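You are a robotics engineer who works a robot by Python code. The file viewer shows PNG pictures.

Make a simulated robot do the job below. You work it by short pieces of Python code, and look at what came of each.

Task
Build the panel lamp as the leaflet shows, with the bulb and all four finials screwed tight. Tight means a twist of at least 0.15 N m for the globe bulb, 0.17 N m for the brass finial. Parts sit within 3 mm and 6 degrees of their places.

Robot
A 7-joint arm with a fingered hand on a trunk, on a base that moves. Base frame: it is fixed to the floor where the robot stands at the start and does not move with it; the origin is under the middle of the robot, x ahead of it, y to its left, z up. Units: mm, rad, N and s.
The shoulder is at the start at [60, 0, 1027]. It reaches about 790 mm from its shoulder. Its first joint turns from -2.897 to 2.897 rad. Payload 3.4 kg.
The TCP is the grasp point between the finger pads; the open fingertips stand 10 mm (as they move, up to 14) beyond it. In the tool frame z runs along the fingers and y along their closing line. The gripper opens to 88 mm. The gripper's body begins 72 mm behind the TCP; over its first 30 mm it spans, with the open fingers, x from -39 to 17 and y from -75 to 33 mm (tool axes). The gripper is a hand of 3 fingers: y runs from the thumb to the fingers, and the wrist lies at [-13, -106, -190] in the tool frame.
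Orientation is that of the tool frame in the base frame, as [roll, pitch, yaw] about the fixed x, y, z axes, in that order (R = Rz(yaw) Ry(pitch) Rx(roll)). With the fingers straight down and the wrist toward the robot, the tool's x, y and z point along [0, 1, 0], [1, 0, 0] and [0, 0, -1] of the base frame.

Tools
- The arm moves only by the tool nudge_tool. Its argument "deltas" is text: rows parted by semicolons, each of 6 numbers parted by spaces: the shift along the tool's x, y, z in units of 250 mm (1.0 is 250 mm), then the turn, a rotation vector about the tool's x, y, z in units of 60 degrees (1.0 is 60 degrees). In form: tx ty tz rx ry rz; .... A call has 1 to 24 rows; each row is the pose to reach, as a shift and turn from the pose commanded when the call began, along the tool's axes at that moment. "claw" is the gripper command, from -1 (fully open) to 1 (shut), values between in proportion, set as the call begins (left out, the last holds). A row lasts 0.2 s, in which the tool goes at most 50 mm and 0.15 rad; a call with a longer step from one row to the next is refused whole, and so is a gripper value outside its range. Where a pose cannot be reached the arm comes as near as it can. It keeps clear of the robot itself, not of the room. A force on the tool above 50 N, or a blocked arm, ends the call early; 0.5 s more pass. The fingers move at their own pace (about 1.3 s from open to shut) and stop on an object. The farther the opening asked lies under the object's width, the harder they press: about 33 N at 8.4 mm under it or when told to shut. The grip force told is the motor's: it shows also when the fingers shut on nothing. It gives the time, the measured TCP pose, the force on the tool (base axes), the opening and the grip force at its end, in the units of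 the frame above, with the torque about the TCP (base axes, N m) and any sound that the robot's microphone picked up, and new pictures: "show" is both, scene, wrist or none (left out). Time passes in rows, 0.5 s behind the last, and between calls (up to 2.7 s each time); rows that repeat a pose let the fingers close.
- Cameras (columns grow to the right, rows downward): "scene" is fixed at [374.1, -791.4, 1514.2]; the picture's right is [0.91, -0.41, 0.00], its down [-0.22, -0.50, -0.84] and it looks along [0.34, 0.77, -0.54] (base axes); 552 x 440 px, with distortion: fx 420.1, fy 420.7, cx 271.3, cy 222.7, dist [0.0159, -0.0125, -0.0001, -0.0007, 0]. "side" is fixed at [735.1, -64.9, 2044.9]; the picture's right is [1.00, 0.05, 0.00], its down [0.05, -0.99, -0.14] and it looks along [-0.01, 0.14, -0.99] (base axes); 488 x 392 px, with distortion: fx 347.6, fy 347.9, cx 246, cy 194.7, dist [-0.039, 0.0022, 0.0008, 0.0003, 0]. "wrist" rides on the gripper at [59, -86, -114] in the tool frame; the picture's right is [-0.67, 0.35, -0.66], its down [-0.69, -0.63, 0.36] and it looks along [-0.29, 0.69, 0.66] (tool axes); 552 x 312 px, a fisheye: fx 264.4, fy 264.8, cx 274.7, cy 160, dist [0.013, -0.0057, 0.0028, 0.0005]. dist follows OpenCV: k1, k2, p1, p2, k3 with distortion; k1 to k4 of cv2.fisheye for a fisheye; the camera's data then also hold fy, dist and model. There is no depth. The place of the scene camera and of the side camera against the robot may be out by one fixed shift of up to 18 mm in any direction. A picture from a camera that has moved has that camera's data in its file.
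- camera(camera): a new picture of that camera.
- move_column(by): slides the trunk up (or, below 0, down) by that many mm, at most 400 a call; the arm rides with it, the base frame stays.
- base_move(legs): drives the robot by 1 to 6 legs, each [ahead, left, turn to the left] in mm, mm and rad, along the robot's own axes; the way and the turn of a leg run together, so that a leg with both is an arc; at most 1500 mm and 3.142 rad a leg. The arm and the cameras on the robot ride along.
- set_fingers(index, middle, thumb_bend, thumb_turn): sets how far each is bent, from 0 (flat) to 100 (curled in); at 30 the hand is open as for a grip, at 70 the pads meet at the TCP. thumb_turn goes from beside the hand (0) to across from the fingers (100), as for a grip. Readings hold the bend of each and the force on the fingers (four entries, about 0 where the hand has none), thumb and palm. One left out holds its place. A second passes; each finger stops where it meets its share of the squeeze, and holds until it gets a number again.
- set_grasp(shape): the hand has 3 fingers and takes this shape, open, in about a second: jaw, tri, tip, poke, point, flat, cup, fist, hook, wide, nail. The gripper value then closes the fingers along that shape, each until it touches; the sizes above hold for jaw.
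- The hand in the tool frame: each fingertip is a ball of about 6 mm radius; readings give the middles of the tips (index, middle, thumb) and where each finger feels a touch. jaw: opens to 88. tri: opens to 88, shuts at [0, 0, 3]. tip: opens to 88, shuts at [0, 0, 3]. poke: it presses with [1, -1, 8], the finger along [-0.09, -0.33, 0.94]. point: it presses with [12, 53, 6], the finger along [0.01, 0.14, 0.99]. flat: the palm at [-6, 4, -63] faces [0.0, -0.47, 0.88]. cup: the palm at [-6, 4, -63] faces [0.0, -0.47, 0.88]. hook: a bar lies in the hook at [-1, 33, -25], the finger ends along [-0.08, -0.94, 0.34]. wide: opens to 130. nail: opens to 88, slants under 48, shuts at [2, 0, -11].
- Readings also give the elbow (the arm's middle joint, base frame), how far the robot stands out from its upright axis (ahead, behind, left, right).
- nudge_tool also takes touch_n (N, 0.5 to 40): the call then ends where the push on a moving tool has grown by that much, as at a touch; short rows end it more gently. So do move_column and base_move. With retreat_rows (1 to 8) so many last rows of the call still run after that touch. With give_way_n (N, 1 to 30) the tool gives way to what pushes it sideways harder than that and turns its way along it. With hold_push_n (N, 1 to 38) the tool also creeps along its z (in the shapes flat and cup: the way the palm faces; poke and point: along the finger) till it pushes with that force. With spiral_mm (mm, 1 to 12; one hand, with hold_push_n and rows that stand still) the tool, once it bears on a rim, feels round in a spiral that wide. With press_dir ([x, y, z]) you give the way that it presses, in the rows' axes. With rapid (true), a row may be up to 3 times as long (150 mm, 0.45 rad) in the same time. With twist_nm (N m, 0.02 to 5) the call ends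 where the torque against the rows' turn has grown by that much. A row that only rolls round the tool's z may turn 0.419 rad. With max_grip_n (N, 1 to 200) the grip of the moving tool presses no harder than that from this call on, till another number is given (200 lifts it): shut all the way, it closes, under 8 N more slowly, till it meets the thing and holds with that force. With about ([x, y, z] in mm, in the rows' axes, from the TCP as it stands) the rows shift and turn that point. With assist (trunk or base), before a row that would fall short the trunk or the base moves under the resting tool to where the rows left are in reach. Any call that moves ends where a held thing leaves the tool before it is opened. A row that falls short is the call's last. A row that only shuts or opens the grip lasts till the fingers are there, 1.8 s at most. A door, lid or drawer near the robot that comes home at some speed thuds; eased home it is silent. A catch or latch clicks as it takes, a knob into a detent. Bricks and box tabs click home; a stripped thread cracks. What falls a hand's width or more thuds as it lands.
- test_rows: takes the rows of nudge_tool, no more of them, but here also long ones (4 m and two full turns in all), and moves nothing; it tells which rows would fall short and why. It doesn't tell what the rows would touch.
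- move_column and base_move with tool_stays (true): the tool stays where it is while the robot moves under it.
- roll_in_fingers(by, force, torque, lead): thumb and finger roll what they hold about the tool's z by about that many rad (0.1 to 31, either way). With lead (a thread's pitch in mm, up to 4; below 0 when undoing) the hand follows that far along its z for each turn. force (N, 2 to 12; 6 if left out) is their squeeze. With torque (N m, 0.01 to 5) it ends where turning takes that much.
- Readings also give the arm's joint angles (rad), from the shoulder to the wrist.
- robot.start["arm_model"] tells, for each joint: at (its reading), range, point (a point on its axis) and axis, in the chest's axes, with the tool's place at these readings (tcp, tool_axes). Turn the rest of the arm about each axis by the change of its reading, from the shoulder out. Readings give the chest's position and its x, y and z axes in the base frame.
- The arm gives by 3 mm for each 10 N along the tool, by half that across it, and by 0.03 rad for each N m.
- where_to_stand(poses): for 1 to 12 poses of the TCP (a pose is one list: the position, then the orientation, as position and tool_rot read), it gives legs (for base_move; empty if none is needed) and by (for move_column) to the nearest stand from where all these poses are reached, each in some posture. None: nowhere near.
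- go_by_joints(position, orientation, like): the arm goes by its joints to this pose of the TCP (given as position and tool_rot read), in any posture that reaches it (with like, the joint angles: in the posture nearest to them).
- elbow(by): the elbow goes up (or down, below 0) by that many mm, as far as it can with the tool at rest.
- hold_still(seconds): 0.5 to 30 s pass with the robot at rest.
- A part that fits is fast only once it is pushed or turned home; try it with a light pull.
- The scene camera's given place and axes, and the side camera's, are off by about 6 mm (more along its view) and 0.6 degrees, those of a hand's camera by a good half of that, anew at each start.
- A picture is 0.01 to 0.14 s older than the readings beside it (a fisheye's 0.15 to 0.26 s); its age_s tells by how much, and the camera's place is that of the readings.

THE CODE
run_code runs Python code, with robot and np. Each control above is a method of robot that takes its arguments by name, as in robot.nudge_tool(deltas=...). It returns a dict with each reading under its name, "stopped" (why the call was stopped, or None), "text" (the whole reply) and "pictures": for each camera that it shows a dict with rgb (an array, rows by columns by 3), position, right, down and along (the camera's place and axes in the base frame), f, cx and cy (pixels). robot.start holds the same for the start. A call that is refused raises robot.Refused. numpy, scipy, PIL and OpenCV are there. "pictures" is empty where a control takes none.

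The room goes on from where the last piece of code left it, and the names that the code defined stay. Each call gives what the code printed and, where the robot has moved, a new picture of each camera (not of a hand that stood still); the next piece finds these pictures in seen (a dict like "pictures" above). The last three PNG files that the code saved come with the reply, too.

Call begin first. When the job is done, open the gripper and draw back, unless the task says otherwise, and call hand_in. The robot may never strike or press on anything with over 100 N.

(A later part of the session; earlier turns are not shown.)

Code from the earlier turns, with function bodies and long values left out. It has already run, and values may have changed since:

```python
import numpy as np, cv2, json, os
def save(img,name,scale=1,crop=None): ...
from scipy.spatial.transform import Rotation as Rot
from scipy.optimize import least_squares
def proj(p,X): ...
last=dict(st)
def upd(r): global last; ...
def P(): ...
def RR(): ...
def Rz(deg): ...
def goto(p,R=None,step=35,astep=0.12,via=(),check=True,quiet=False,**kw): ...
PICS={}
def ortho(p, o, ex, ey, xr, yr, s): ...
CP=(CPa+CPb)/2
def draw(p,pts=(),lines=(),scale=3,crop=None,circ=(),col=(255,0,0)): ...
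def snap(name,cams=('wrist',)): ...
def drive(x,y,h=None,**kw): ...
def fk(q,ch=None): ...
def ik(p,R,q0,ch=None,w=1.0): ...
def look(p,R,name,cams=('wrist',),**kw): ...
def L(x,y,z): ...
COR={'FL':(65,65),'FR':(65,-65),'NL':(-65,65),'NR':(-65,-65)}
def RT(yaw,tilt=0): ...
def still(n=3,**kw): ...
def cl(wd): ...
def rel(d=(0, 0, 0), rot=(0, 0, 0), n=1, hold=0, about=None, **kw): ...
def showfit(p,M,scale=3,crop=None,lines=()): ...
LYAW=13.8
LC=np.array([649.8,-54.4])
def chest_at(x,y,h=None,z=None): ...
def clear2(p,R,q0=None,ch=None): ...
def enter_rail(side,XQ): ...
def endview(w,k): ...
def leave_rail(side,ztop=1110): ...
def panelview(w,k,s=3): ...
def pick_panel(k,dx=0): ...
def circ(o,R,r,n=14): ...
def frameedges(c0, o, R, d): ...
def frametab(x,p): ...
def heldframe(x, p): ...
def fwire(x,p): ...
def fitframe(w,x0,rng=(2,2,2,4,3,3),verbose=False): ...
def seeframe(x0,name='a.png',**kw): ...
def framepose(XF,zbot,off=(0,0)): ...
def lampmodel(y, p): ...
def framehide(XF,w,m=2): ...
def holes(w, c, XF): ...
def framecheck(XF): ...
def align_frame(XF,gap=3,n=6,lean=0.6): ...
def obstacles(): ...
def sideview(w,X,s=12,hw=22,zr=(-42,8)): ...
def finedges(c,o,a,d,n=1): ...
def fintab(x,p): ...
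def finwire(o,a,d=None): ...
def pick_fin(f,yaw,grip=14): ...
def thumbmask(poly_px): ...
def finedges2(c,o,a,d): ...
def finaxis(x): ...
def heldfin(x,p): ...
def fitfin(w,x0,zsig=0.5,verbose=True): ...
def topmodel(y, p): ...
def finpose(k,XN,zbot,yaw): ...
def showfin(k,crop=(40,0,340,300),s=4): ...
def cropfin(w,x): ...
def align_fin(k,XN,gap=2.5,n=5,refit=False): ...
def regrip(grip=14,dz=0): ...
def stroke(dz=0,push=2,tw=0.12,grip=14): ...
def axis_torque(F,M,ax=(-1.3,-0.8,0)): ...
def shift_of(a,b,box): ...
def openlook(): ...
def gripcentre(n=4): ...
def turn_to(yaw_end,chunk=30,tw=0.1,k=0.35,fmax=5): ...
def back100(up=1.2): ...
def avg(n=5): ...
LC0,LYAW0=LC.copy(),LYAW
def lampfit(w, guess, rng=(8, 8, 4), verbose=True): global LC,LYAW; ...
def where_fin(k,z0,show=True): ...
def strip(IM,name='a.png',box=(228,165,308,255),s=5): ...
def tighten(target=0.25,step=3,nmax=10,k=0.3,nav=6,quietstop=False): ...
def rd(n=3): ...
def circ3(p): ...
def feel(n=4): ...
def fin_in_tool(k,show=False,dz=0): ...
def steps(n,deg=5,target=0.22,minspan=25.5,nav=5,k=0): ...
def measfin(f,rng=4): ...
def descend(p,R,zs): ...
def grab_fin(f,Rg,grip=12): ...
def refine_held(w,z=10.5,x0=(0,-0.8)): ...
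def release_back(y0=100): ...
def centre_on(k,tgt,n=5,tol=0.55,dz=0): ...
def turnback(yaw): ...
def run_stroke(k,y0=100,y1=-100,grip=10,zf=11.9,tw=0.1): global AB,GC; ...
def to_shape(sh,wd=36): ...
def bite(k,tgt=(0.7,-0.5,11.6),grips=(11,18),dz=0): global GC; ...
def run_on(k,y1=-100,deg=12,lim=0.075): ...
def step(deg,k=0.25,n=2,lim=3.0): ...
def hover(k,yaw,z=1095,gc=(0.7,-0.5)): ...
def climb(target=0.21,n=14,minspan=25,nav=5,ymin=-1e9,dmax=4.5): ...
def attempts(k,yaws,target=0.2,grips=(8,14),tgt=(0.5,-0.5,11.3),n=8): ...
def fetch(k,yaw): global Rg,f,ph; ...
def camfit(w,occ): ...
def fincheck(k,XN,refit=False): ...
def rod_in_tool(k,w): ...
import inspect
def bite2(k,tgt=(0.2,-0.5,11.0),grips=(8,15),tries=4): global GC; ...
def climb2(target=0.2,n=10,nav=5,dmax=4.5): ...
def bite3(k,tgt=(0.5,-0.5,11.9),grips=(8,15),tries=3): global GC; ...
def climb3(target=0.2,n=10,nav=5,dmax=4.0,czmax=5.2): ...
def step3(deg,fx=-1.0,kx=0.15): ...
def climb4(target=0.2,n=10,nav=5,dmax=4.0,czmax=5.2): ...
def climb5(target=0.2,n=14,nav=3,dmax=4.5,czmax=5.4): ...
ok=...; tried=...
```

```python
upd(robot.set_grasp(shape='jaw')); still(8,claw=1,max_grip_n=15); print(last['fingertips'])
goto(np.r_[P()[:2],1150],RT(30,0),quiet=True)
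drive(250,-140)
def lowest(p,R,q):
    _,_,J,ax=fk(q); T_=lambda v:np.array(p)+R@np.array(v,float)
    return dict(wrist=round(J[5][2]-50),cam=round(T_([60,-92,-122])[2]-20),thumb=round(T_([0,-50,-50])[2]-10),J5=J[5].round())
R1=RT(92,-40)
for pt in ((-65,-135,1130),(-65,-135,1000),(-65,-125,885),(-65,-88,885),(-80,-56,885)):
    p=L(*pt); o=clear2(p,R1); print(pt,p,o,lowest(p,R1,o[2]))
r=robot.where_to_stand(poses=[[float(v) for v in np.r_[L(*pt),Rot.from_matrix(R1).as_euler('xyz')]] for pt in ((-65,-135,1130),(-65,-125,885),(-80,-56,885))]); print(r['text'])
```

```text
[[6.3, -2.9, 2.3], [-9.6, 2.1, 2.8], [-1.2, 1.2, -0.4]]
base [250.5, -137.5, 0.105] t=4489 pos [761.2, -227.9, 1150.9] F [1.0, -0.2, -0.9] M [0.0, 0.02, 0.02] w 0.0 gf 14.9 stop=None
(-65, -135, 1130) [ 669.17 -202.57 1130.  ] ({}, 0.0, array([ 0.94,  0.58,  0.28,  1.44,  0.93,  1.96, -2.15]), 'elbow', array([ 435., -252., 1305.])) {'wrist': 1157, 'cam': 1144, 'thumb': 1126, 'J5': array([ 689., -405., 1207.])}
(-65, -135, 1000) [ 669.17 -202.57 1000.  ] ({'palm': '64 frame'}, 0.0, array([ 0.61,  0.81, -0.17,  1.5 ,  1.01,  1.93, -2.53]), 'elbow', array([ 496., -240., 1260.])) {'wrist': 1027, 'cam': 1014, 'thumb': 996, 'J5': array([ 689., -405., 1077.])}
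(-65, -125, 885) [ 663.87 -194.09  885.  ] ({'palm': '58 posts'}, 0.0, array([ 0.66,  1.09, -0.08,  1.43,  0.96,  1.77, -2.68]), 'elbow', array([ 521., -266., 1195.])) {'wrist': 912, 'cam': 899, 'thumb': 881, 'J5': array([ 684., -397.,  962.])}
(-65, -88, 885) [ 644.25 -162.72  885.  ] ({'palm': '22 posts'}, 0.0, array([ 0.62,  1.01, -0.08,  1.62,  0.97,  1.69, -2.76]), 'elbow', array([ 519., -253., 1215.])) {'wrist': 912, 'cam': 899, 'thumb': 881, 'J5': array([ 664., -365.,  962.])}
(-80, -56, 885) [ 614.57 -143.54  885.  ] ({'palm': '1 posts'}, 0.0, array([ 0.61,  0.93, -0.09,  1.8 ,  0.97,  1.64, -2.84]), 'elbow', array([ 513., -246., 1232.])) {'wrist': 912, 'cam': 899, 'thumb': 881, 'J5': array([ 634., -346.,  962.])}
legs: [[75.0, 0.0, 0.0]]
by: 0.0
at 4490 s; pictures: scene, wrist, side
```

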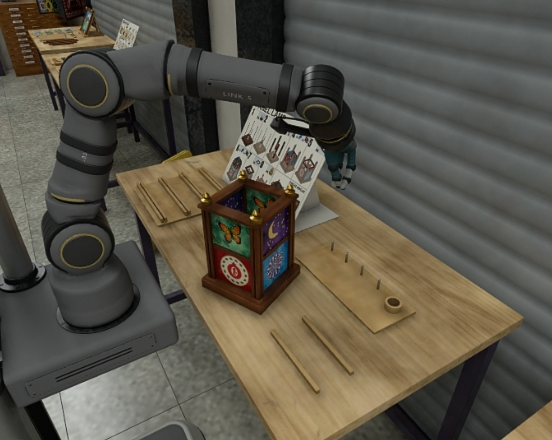

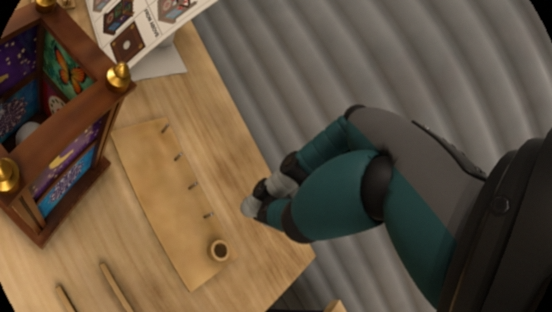

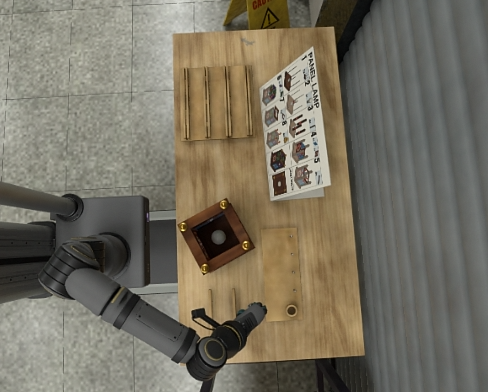

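```python
still(4,claw=cl(12)); still(5,claw=cl(2)); print(last['fingertips'])
R1=RT(85,-40)
goto(L(-65,-150,1130),R1)
print(last['joint angles'])
descend(L(-65,-140,0),R1,[1040,960,900,885])
w=snap('p1')
def wire():
    Ls=[[L(a,b,z) for a,b in((-90,-90),(90,-90),(90,90),(-90,90),(-90,-90))] for z in(820,843)]
    for a,b in COR.values():
        for da,db in((-11,-11),(11,-11),(11,11),(-11,11)): Ls.append([L(a+da,b+db,843),L(a+da,b+db,1043)])
    return Ls
save(draw(w,lines=wire(),scale=3,crop=(0,0,400,312)),'a.png')
```

```text
[[4.8, 6.5, 3.0], [-9.1, 7.4, 3.3], [-0.7, -7.1, 3.0]]
t=4496 pos [676.4, -216.8, 1129.5] F [0.2, -0.4, 0.3] M [-0.01, 0.03, -0.01] w 0.7 gf 0.0 stop=None err [-0.7 -1.5 -0.5] 0.002
[0.653, 0.557, -0.168, 1.463, 1.143, 2.021, -2.21]
1040 {} [ 0.75  0.68 -0.02  1.58  1.02  1.85 -2.41] 1104.6
960 {'palm': '67 frame'} [ 0.76  0.87 -0.01  1.56  0.99  1.76 -2.55] 1104.6
900 {} [ 0.76  1.03 -0.01  1.49  0.97  1.7  -2.62] 1104.6
885 {} [ 0.76  1.09 -0.    1.45  0.97  1.69 -2.64] 1104.6
at 4507 s; pictures: scene, wrist, side, a.png
```

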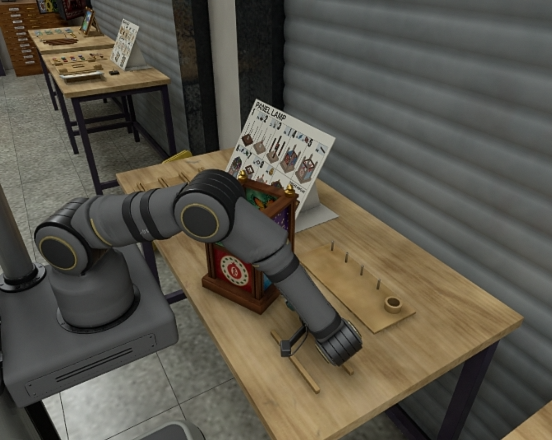

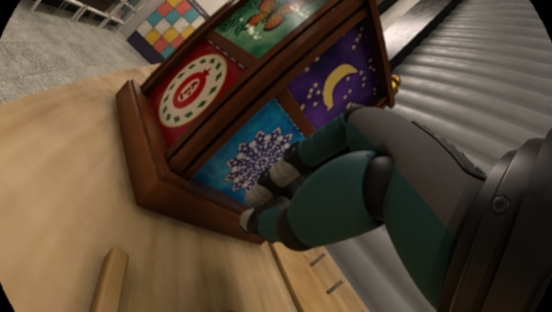

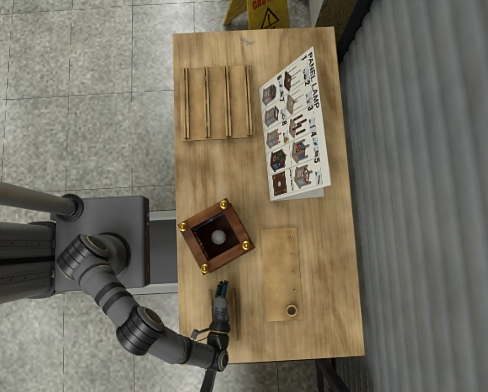

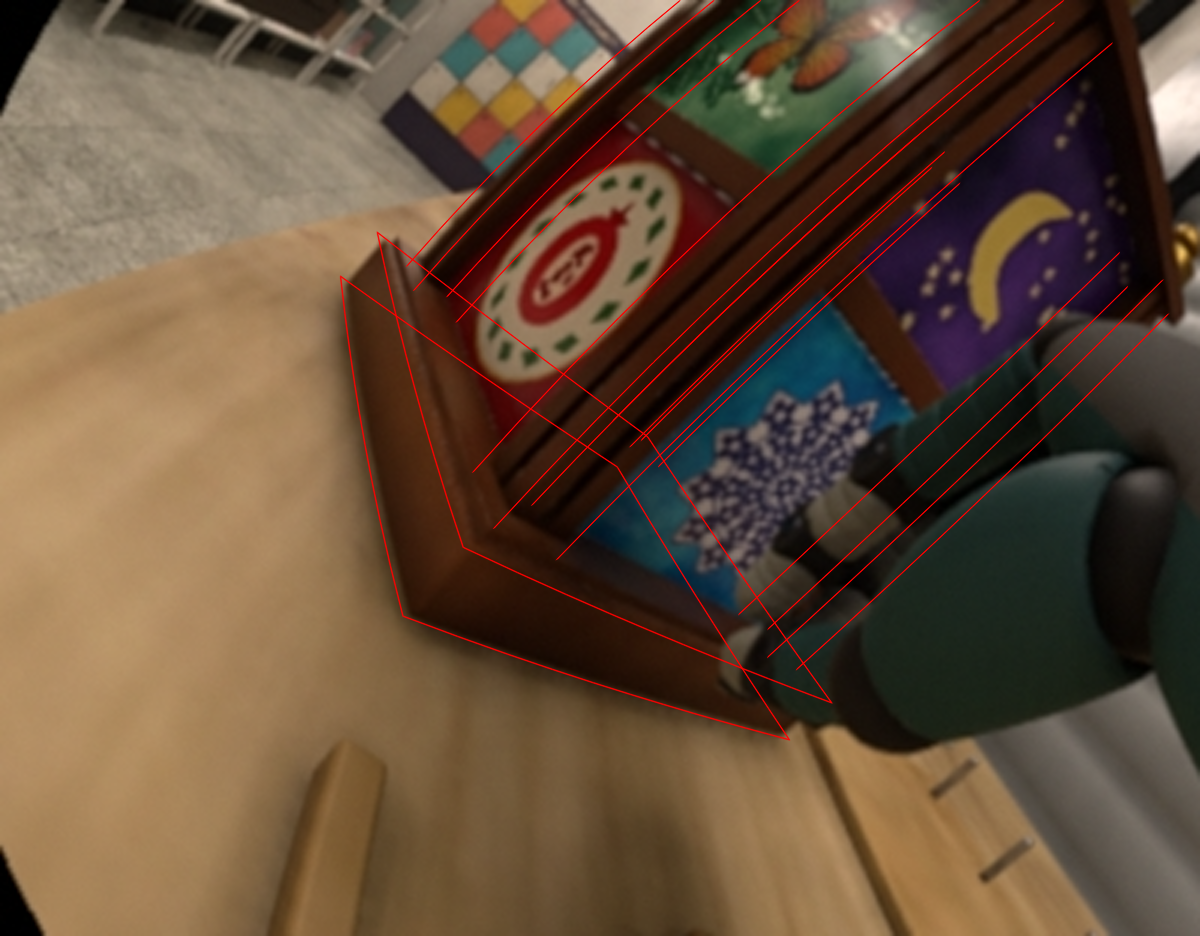

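```python
def sidepose(guess):
    w=snap('sd',('side',)); im=w['rgb'].astype(float); gold=np.clip(im[...,0]+im[...,1]-2*im[...,2]-130,0,None)*(im[...,0]>130)
    c=np.array(guess[:2]); Q=Rz(guess[2])[:2,:2]; A=[];B=[]
    for k,ab in COR.items():
        X=np.r_[c+Q@np.array(ab,float),1068]; u=proj(w,X)[0]
        for it in range(3):
            x0,y0=int(round(u[0])),int(round(u[1])); g=gold[y0-5:y0+6,x0-5:x0+6]
            if g.sum()<150: u=None; break
            yy,xx=np.mgrid[y0-5:y0+6,x0-5:x0+6]; u=np.array([(g*xx).sum(),(g*yy).sum()])/g.sum()
        if u is None: continue
        s=least_squares(lambda v:proj(w,np.r_[v,1068])[0]-u,X[:2]); A.append(ab); B.append(s.x)
    A=np.array(A,float);B=np.array(B); a=A-A.mean(0); b=B-B.mean(0)
    th=np.degrees(np.arctan2((a[:,0]*b[:,1]-a[:,1]*b[:,0]).sum(),(a*b).sum())); c=B.mean(0)-Rz(th)[:2,:2]@A.mean(0)
    print('side: n',len(A),'centre',c.round(1),'yaw %.1f'%th,'res',np.abs(A@Rz(th)[:2,:2].T+c-B).max().round(1))
    return np.r_[c,th]
S0=sidepose([*LC,LYAW]); SOFF=np.r_[LC,LYAW]-S0
goto(L(-65,-104,885),R1,step=10,touch_n=2.5)
nrm=Rz(LYAW)@np.array([0,1.,0])
r=rel(nrm*20,n=10,touch_n=2)
print((Rz(LYAW).T@(P()-np.r_[LC,0])).round(1),last.get('touch'))
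```

```text
side: n 4 centre [649.  -56.3] yaw 32.2 res 1.9
t=4509 pos [650.1, -177.5, 883.5] F [0.0, 0.1, 0.4] M [-0.01, 0.0, 0.0] w 0.7 gf 0.1 stop=None err [-2.6 -1.2 -1.5] 0.003
t=4512 pos [642.3, -163.8, 883.8] F [1.7, -1.9, -1.2] M [0.02, 0.04, 0.01] w 1.2 gf 0.0 stop=stopped in row 10: the force on the tool changed by as much as was asked; the commanded pose now lies on the row's line, as far along as the tool got  ["stopped in row 10: the force on the tool changed by as much as was asked; the commanded pose now lies on the row's line, as far along as the tool got"]
[-67.2 -87.9 883.8] [[10.7, 16.3, -4.4], None, None]
at 4512 s; pictures: scene, wrist, side
```

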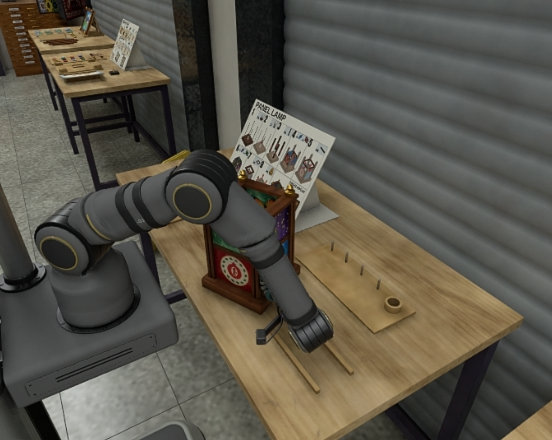

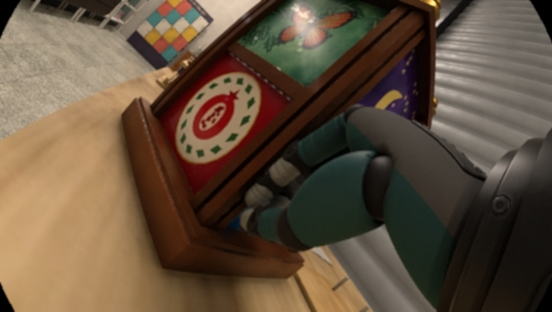

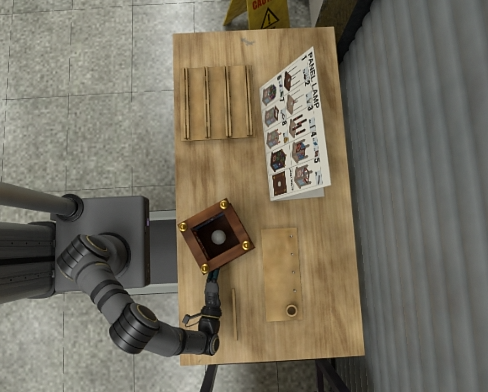

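```python
def pushstep(sign,mm=10,ang=22):
    global LC,LYAW
    d=Rz(LYAW+ang)@np.array([0,sign*1.,0])
    r=rel(d*mm,n=5,hold=2,touch_n=14)
    S=sidepose([*(LC-SOFF[:2]+d[:2]*mm*0.5),LYAW-SOFF[2]-0.2*mm])+SOFF; LC=S[:2]; LYAW=float(S[2])
    print('lamp',LC.round(1),'%.1f'%LYAW,'tcp local',(Rz(LYAW).T@(P()-np.r_[LC,0])).round(1),last.get('touch'),last['finger forces'])
    return r
for i in range(2):
    r=pushstep(1)
    if r['stopped']: break
```

```text
t=4514 pos [637.7, -162.8, 884.7] F [6.3, -9.6, 0.7] M [0.07, 0.07, 0.02] w 0.8 gf 0.1 stop=None [6.38, -8.5, 0.26] 
side: n 4 centre [646.8 -55.6] yaw 30.6 res 2.0
lamp [650.5 -53. ] 30.4 tcp local [-66.6 -88.3 884.7] [[7.8, 7.5, 5.7], None, None] [11.9, 0.0, 0.0, 0.0, 0.0, 0.0]
t=4515 pos [627.8, -156.7, 884.9] F [3.0, -10.8, -0.6] M [0.02, 0.02, 0.06] w 1.1 gf 0.0 stop=None [3.37, -10.04, -0.89] 
side: n 4 centre [643.  -50.8] yaw 27.3 res 2.1
lamp [646.7 -48.1] 27.1 tcp local [-66.3 -88.  884.9] [[8.4, 10.1, 5.5], None, None] [11.6, 0.1, 0.1, 0.1, 0.0, 0.1]
at 4515 s; pictures: scene, wrist, side
```

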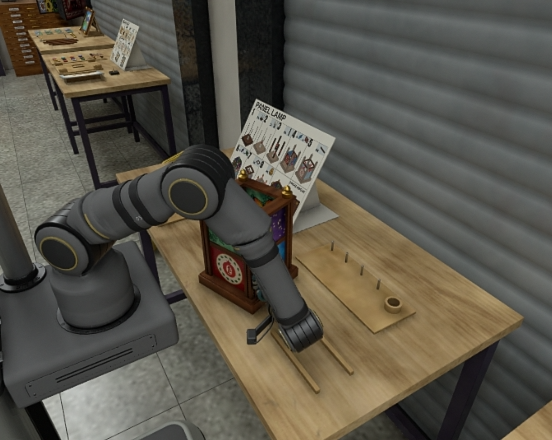

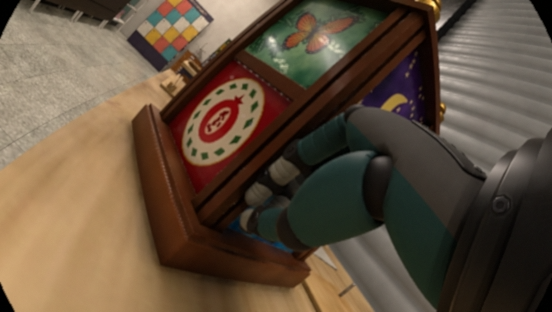

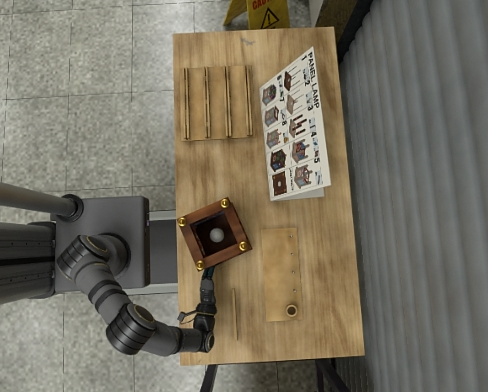

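```python
r=pushstep(1,mm=14)
rel(Rz(LYAW)@np.array([0,-45.,0]),n=4,touch_n=20)
print(clear2(P(),RR())[0])
goto(np.r_[P()[:2],1150],RR())
S=sidepose([*(LC-SOFF[:2]),LYAW-SOFF[2]])+SOFF; LC=S[:2]; LYAW=float(S[2]); print(LC,LYAW)
```

```text
t=4517 pos [617.2, -148.4, 885.1] F [2.6, -11.0, -1.6] M [0.04, 0.01, 0.05] w 1.5 gf 0.0 stop=None [2.82, -11.03, -0.71] 
side: n 4 centre [639.5 -45. ] yaw 22.8 res 1.8
lamp [643.2 -42.3] 22.6 tcp local [-64.8 -87.9 885.1] [[5.7, 11.6, 4.8], None, None] [12.1, 0.1, 0.0, 0.0, 0.0, 0.0]
t=4520 pos [633.5, -184.6, 886.5] F [0.6, -0.1, -0.1] M [-0.03, 0.05, 0.0] w 1.6 gf 0.0 stop=None  
{'palm': '61 posts'}
t=4522 pos [634.3, -182.4, 1148.0] F [-0.2, 0.3, -0.1] M [0.01, -0.02, 0.02] w 1.6 gf 0.1 stop=None err [ 0.8  2.2 -2. ] 0.004
side: n 4 centre [639.5 -44.1] yaw 22.4 res 3.7
[643.19 -41.45] 22.240065837586773
at 4522 s; pictures: scene, wrist, side
```

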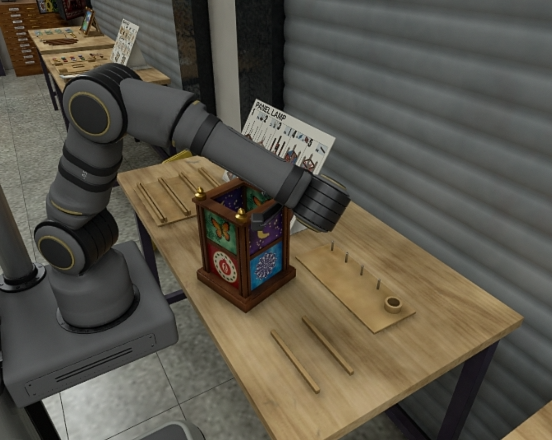

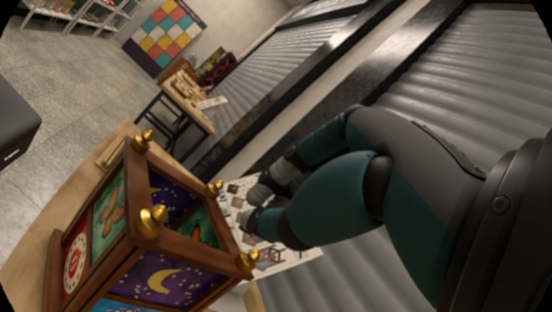

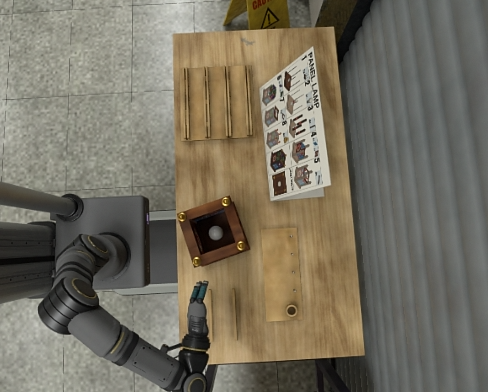

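```python
LC=np.array([643.2,-42.2]); LYAW=22.6
goto(np.r_[690,-200,1165],RT(20,0))
drive(232,80)
for yaw in (-45,-60):
  R2=RT(yaw,-40)
  for pt in ((65,150,1150),(65,140,1000),(65,130,885),(65,90,885),(78,58,885)):
    p=L(*pt); o=clear2(p,R2); print(yaw,pt,p,o,lowest(p,R2,o[2]))
  r=robot.where_to_stand(poses=[[float(v) for v in np.r_[L(*pt),Rot.from_matrix(R2).as_euler('xyz')]] for pt in ((65,150,1150),(65,130,885),(78,58,885))]); print(r['text'])
print(last['joint angles'])
```

```text
t=4524 pos [690.7, -200.3, 1164.5] F [0.4, 0.0, 0.0] M [0.0, -0.02, -0.02] w 1.6 gf 0.1 stop=None err [ 0.7 -0.3 -0.5] 0.002
base [231.7, 76.0, 0.099] t=4526 pos [671.6, 14.0, 1165.2] F [0.8, -0.6, -1.3] M [-0.01, 0.02, -0.01] w 1.6 gf 0.0 stop=None
-45 (65, 150, 1150) [ 645.56  121.26 1150.  ] ({}, 0.0, array([ 1.16, -1.42,  1.16,  2.33,  0.31,  0.62,  0.88]), 'elbow', array([ 195.,  320., 1159.])) {'wrist': 1177, 'cam': 1164, 'thumb': 1146, 'J5': array([ 493.,  256., 1227.])}
-45 (65, 140, 1000) [ 649.41  112.03 1000.  ] ({'palm': '69 frame'}, 0.1, array([ 1.18, -1.42,  1.71,  2.45,  0.1 ,  0.4 ,  1.56]), 'elbow', array([ 201.,  326., 1141.])) {'wrist': 1027, 'cam': 1014, 'thumb': 996, 'J5': array([ 497.,  247., 1077.])}
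-45 (65, 130, 885) [653.25 102.8  885.  ] ({'palm': '61 posts'}, 0.0, array([-0.38,  0.77,  0.14,  2.31,  1.38, -1.43, -0.08]), 'elbow', array([ 472.,  183., 1269.])) {'wrist': 912, 'cam': 899, 'thumb': 881, 'J5': array([501., 237., 962.])}
-45 (65, 90, 885) [668.62  65.87 885.  ] ({'palm': '23 posts'}, 0.0, array([-0.26,  0.76,  0.11,  2.34,  1.24, -1.4 , -0.07]), 'elbow', array([ 483.,  158., 1270.])) {'wrist': 912, 'cam': 899, 'thumb': 881, 'J5': array([516., 201., 962.])}
-45 (78, 58, 885) [692.92  41.32 885.  ] ({'flange': '58 walls', 'palm': '-11 posts'}, 0.0, array([-0.15,  0.77,  0.1 ,  2.29,  1.13, -1.37, -0.1 ]), 'elbow', array([ 491.,  137., 1269.])) {'wrist': 912, 'cam': 899, 'thumb': 881, 'J5': array([540., 176., 962.])}
legs: []
by: 0.0
-60 (65, 150, 1150) [ 645.56  121.26 1150.  ] ({}, 0.0, array([ 1.31, -1.42,  1.24,  2.13,  0.15,  0.9 ,  1.12]), 'elbow', array([ 231.,  333., 1157.])) {'wrist': 1177, 'cam': 1164, 'thumb': 1146, 'J5': array([ 533.,  291., 1227.])}
-60 (65, 140, 1000) [ 649.41  112.03 1000.  ] ({}, 0.0, array([ 1.32, -1.42,  1.72,  2.23,  0.07,  0.74,  1.63]), 'elbow', array([ 236.,  337., 1141.])) {'wrist': 1027, 'cam': 1014, 'thumb': 996, 'J5': array([ 537.,  282., 1077.])}
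-60 (65, 130, 885) [653.25 102.8  885.  ] ({'palm': '64 posts'}, 0.0, array([-0.41,  0.82,  0.14,  2.11,  1.68, -1.46, -0.2 ]), 'elbow', array([ 477.,  192., 1258.])) {'wrist': 912, 'cam': 899, 'thumb': 881, 'J5': array([541., 272., 962.])}
-60 (65, 90, 885) [668.62  65.87 885.  ] ({'palm': '24 posts'}, 0.0, array([-0.32,  0.81,  0.1 ,  2.14,  1.57, -1.41, -0.19]), 'elbow', array([ 485.,  173., 1260.])) {'wrist': 912, 'cam': 899, 'thumb': 881, 'J5': array([556., 235., 962.])}
-60 (78, 58, 885) [692.92  41.32 885.  ] ({'flange': '65 posts', 'palm': '-7 posts'}, 0.0, array([-0.25,  0.82,  0.07,  2.1 ,  1.49, -1.37, -0.23]), 'elbow', array([ 493.,  158., 1258.])) {'wrist': 912, 'cam': 899, 'thumb': 881, 'J5': array([580., 211., 962.])}
legs: []
by: 0.0
[0.703, -0.152, 0.188, 1.874, 0.552, 0.988, -0.962]
at 4526 s; pictures: scene, wrist, side
```

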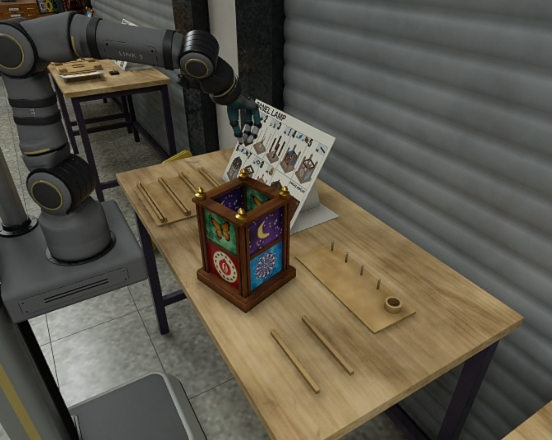

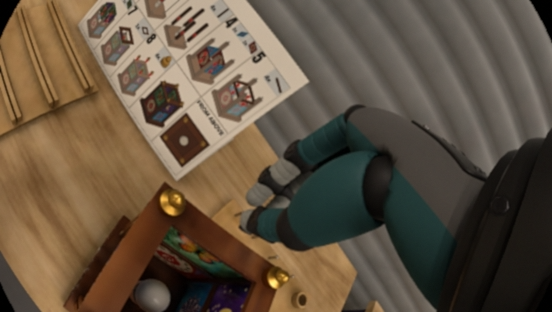

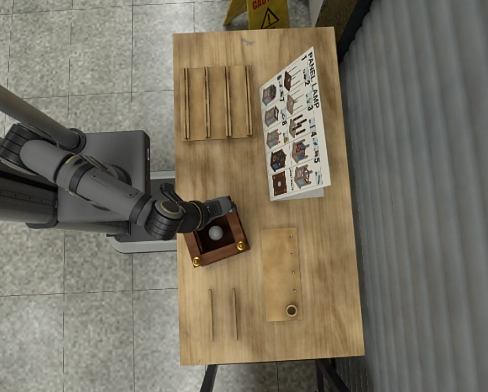

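```python
drive(130,76)
R2=RT(-60,-40)
goto(L(65,150,1160),RT(-60,0)); print(last['joint angles'])
goto(L(65,150,1150),R2); print(last['joint angles'])
q=np.array(last['joint angles'])
for pt in ((65,140,1050),(65,140,960),(65,135,885),(65,90,885),(78,58,885)):
    p=L(*pt); o=clear2(p,R2,q0=q); q=o[2]; print(pt,p,o,lowest(p,R2,o[2]))
```

```text
base [132.2, 76.7, 0.103] t=4528 pos [569.4, 14.5, 1164.4] F [0.5, 0.0, -1.0] M [-0.03, -0.01, -0.02] w 1.6 gf 0.1 stop=None
t=4531 pos [647.1, 120.9, 1160.4] F [-0.8, -0.3, -0.2] M [-0.02, 0.02, -0.01] w 1.6 gf 0.1 stop=None err [ 1.5 -0.4  0.4] 0.004
[0.513, 0.365, 0.929, 1.426, -0.939, 1.499, 1.607]
t=4532 pos [644.2, 120.1, 1150.6] F [-0.1, 0.0, -0.2] M [-0.01, -0.01, -0.02] w 1.5 gf 0.0 stop=None err [-1.4 -1.2  0.6] 0.004
[0.199, 0.386, 0.763, 1.77, -1.555, 1.674, 2.079]
(65, 140, 1050) [ 649.41  112.03 1050.  ] ({}, 0.0, array([ 0.15,  0.59,  0.69,  1.86, -1.66,  1.68,  2.34]), 'elbow', array([ 360.,   96., 1306.])) {'wrist': 1077, 'cam': 1064, 'thumb': 1046, 'J5': array([ 537.,  282., 1127.])}
(65, 140, 960) [649.41 112.03 960.  ] ({}, 0.0, array([ 0.09,  0.84,  0.6 ,  1.83, -1.75,  1.7 ,  2.54]), 'elbow', array([ 403.,  106., 1259.])) {'wrist': 987, 'cam': 974, 'thumb': 956, 'J5': array([ 537.,  282., 1037.])}
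(65, 135, 885) [651.33 107.41 885.  ] ({'palm': '69 posts'}, 0.0, array([ 0.04,  1.06,  0.52,  1.74, -1.82,  1.69,  2.66]), 'elbow', array([ 431.,  116., 1208.])) {'wrist': 912, 'cam': 899, 'thumb': 881, 'J5': array([539., 277., 962.])}
(65, 90, 885) [668.62  65.87 885.  ] ({'palm': '24 posts'}, 0.0, array([ 0.11,  1.03,  0.47,  1.75, -1.89,  1.61,  2.64]), 'elbow', array([ 431.,   96., 1213.])) {'wrist': 912, 'cam': 899, 'thumb': 881, 'J5': array([556., 235., 962.])}
(78, 58, 885) [692.92  41.32 885.  ] ({'flange': '65 posts', 'palm': '-7 posts'}, 0.0, array([ 0.15,  1.05,  0.43,  1.68, -1.93,  1.54,  2.59]), 'elbow', array([ 433.,   86., 1208.])) {'wrist': 912, 'cam': 899, 'thumb': 881, 'J5': array([580., 211., 962.])}
at 4532 s; pictures: scene, wrist, side
```

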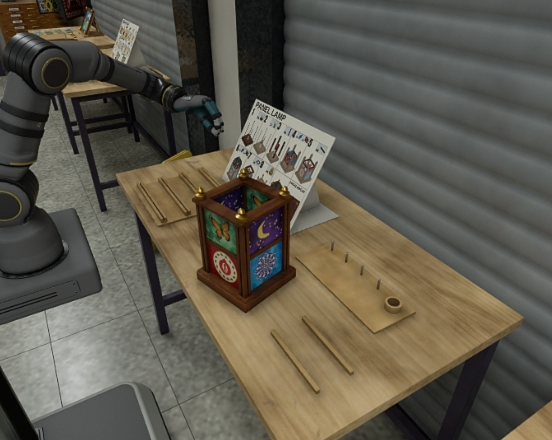

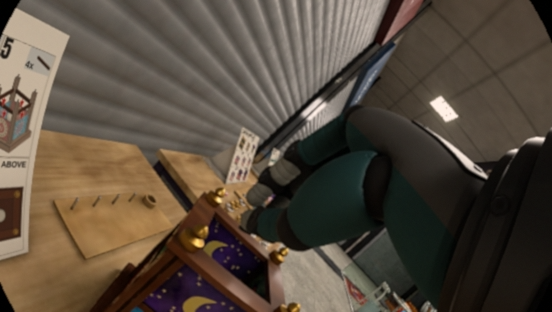

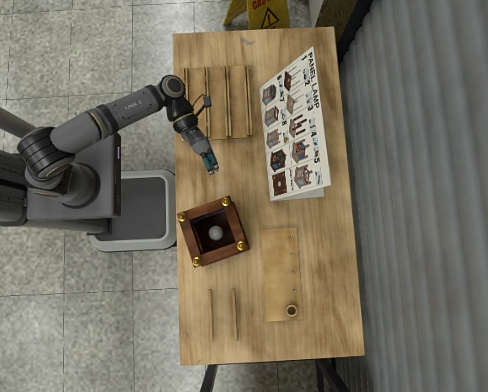

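```python
descend(L(65,140,0),R2,[1050,960,910,888])
goto(L(63,108,888),R2,step=10,touch_n=2.5)
w=snap('p2'); save(draw(w,lines=wire(),scale=3,crop=(0,0,400,312)),'a.png')
nrm=Rz(LYAW)@np.array([0,-1.,0])
r=rel(nrm*24,n=12,touch_n=2)
print((Rz(LYAW).T@(P()-np.r_[LC,0])).round(1),last.get('touch'))
```

```text
1050 {} [ 0.16  0.6   0.69  1.86 -1.66  1.68  2.34] 1105.2
960 {} [ 0.09  0.84  0.61  1.83 -1.75  1.71  2.53] 1106.5
910 {} [ 0.06  0.98  0.56  1.78 -1.8   1.71  2.62] 1106.3
888 {} [ 0.03  1.07  0.53  1.73 -1.82  1.71  2.65] 1106.3
t=4546 pos [660.9, 82.3, 888.9] F [0.0, 0.3, 1.5] M [-0.01, -0.01, 0.0] w 1.5 gf 0.1 stop=None err [1.  0.6 0.9] 0.010
t=4549 pos [666.0, 70.3, 887.4] F [0.3, 1.1, 0.0] M [-0.05, -0.02, 0.01] w 1.4 gf 0.0 stop=stopped in row 9: the force on the tool changed by as much as was asked; the commanded pose now lies on the row's line, as far along as the tool got  ["stopped in row 9: the force on the tool changed by as much as was asked; the commanded pose now lies on the row's line, as far along as the tool got"]
[ 64.3  95.1 887.4] [None, [-10.7, 24.3, -0.8], None]
at 4549 s; pictures: scene, wrist, side, a.png
```

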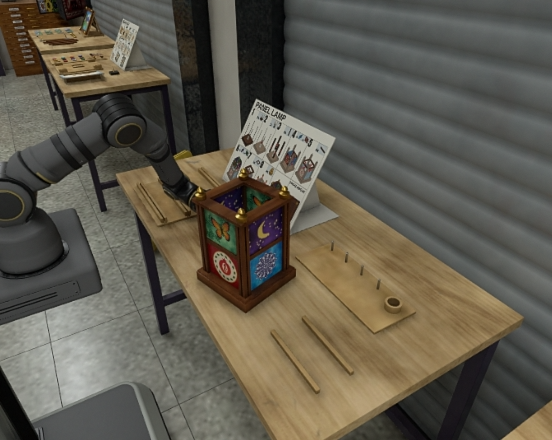

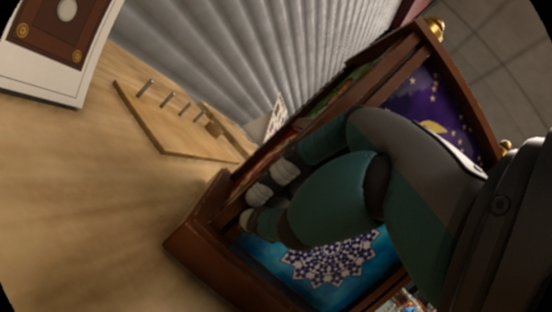

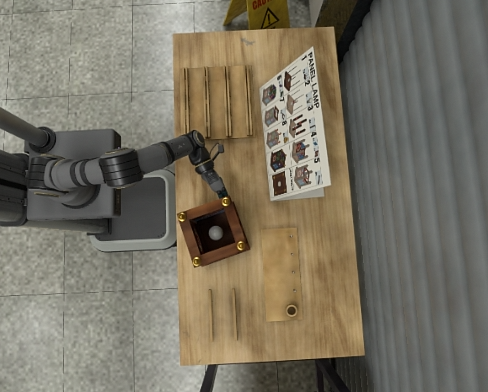

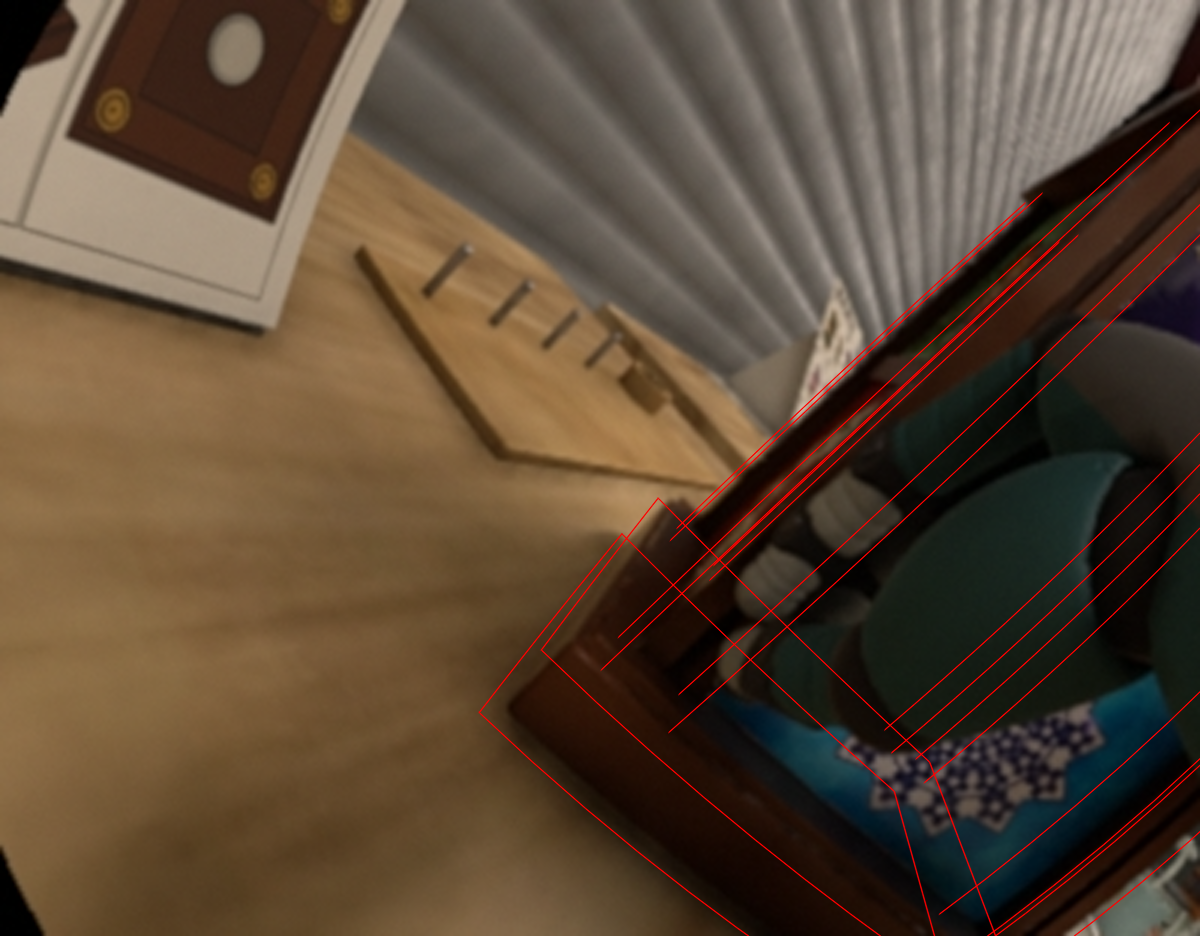

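```python
for i in range(2):
    r=pushstep(-1,mm=11,ang=18)
    if r['stopped']: break
```

```text
t=4551 pos [670.1, 65.2, 887.8] F [-1.3, 10.2, -1.7] M [-0.1, -0.02, 0.0] w 1.5 gf 0.0 stop=None [-5.39, 10.52, 0.89] 
side: n 4 centre [641.6 -46.7] yaw 20.8 res 1.7
lamp [645.3 -44.1] 20.6 tcp local [ 61.6  93.6 887.8] [None, [-10.3, 22.4, -0.7], None] [0.1, 10.1, 0.0, 0.1, 0.0, 0.0]
t=4552 pos [676.2, 58.6, 888.1] F [-2.0, 12.1, -0.1] M [-0.15, -0.05, -0.04] w 1.5 gf 0.2 stop=None [-2.59, 11.45, -0.42] 
side: n 4 centre [644.9 -53.4] yaw 16.9 res 1.3
lamp [648.6 -50.8] 16.7 tcp local [ 58.   96.8 888.1] [None, [-10.3, 24.5, -0.8], None] [0.0, 11.6, 0.1, 0.0, 0.0, 0.0]
at 4553 s; pictures: scene, wrist, side
```

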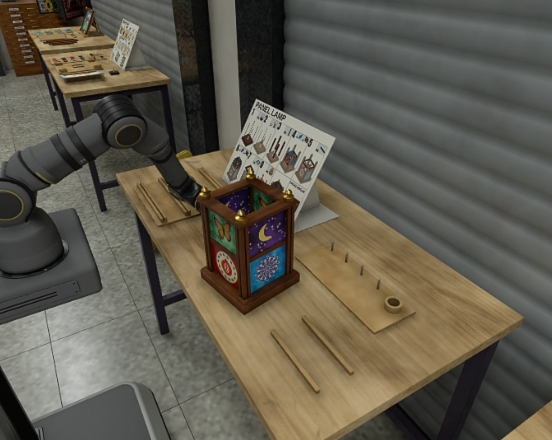

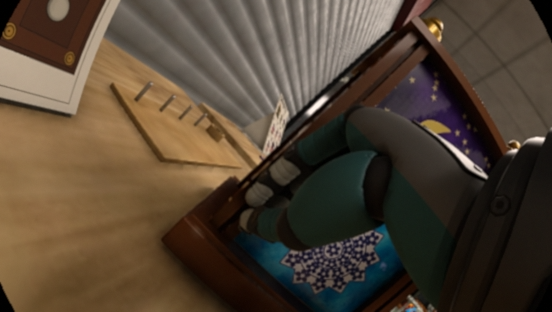

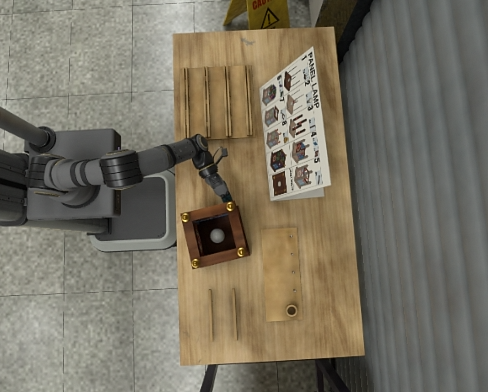

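```python
r=pushstep(-1,mm=8,ang=18)
rel(Rz(LYAW+10)@np.array([0,50.,0]),n=4,touch_n=20)
print(clear2(P(),RR())[0])
goto(np.r_[P()[:2],1160],RR())
goto(np.r_[P()[:2],1165],RT(-40,0))
still(6,claw=-1)
drive(200,20)
Rv=RT(LYAW,25); w=look(L(-10,10,1275)-Rv@CP,Rv,'top_final')
w,M=lampfit(w,[*LC,LYAW],(8,8,5))
print('start',LC0,LYAW0)
save(showfit(w,M,3,(0,0,400,312)),'a.png')
```

```text
t=4554 pos [682.3, 47.3, 888.1] F [-5.3, 3.2, 0.0] M [-0.09, -0.11, -0.11] w 2.2 gf 0.1 stop=None [-5.95, 4.66, 0.36] 
side: n 4 centre [647.3 -56.7] yaw 14.6 res 0.9
lamp [651. -54.] 14.4 tcp local [ 55.6  90.3 888.1] [None, [-8.8, 26.8, -2.2], None] [0.1, 8.1, 0.0, 0.0, 0.0, 0.0]
t=4557 pos [663.0, 91.2, 888.1] F [-0.8, 0.5, 0.4] M [0.0, 0.0, 0.0] w 1.6 gf 0.0 stop=None  
{}
t=4559 pos [662.7, 91.0, 1159.1] F [0.0, 0.2, -0.9] M [0.03, -0.03, 0.0] w 1.6 gf 0.1 stop=None err [-0.3 -0.2 -0.9] 0.000
t=4561 pos [662.3, 92.7, 1166.4] F [0.0, -0.2, 0.7] M [-0.02, 0.01, -0.04] w 1.6 gf 0.0 stop=None err [-0.4  1.7  1.4] 0.003
base [199.8, 20.4, 0.101] t=4569 pos [729.7, 34.2, 1165.9] F [-0.1, -0.9, -0.9] M [-0.02, 0.0, 0.0] w 80.8 gf 0.2 stop=None
t=4572 pos [677.7, -93.1, 1141.3] F [0.1, 0.0, 0.1] M [-0.01, 0.03, 0.02] w 80.8 gf 0.0 stop=None err [-0.2 -0.8  0.8] 0.002
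top_final [1.031, 0.442, 0.864, 1.295, -0.258, 1.354, -0.368]
fit [-0.27  0.2   0.19  1.91] +- [0.05 0.05 0.07 0.12] n 146 med 0.09 px
lamp [650.76 -53.83] 14.629311967440806 dz 1.9101216767112779
start [649.8 -54.4] 13.8
at 4573 s; pictures: scene, wrist, side, a.png
```

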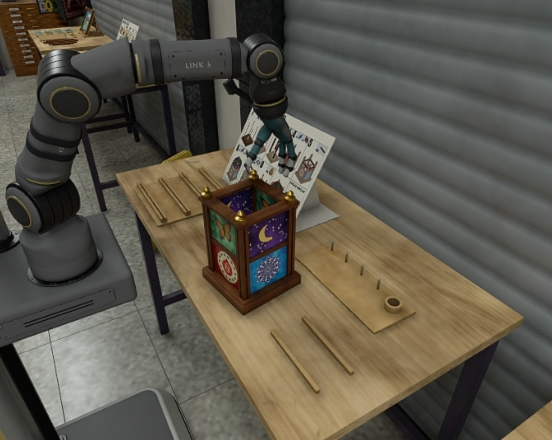

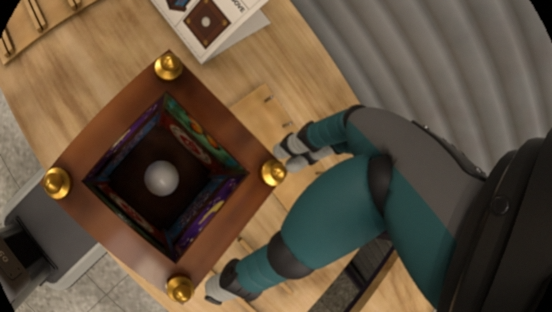

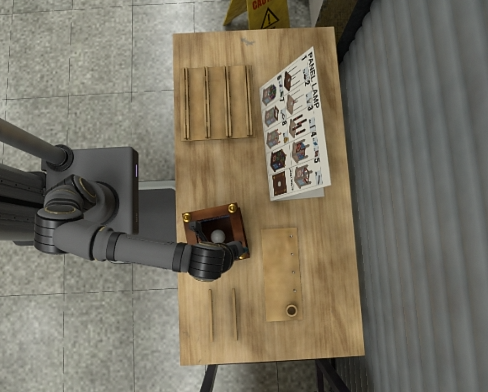

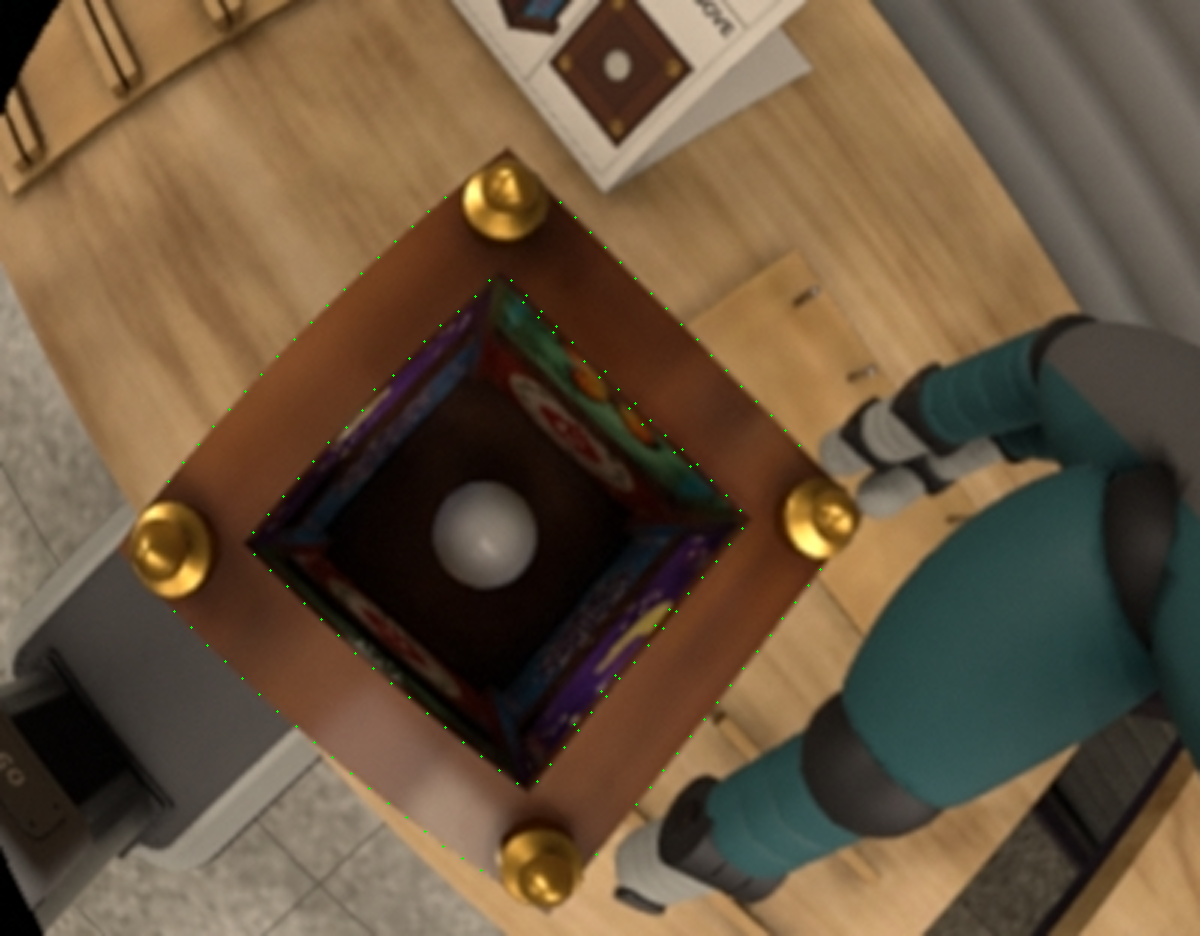

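```python
drive(110,60)
still(4,claw=cl(30))
Rv=RT(-62,0); t=L(-10,280,1170)-Rv@CP
print(t,clear2(t,Rv))
goto(np.r_[t[:2],1150],Rv)
w=look(t,Rv,'leftface')
a=ortho(w,L(0,66,945),Rz(LYAW)@[-1,0,0],[0,0,-1],(-105,105),(-140,130),3.5)
lf=PICS['leaf2_wrist']
A,B_,C_,D=np.array([911,520,1093.]),np.array([970,110,1090.]),np.array([820,82,821.]),np.array([762,495,821.])
ex=(B_-A)/np.linalg.norm(B_-A); ey=(D-A)/np.linalg.norm(D-A)
save(a,'a.png'); save(ortho(lf,A,ex,ey,(-10,425),(-10,320),3),'b.png')
```

```text
base [109.5, 58.4, 0.101] t=4576 pos [587.3, -52.6, 1140.0] F [0.0, 0.9, 0.6] M [0.01, 0.02, 0.01] w 80.8 gf 0.2 stop=None
[ 560.86  117.89 1059.27] ({}, 0.0, array([ 0.51,  0.2 ,  0.87,  1.91, -0.86,  1.23,  1.9 ]), 'elbow', array([ 245.,   61., 1357.]))
t=4581 pos [559.8, 119.3, 1151.3] F [0.0, 0.6, -0.6] M [0.0, 0.02, -0.01] w 31.1 gf 0.0 stop=None err [-1.1  1.4  1.3] 0.006
t=4582 pos [562.3, 115.8, 1057.5] F [0.2, 0.2, -0.3] M [-0.03, -0.03, 0.03] w 31.1 gf 0.1 stop=None err [ 1.4 -2.1 -1.8] 0.006
leftface [0.663, 0.243, 1.049, 1.911, -0.913, 1.264, 1.927]
at 4583 s; pictures: scene, wrist, side, a.png, b.png
```

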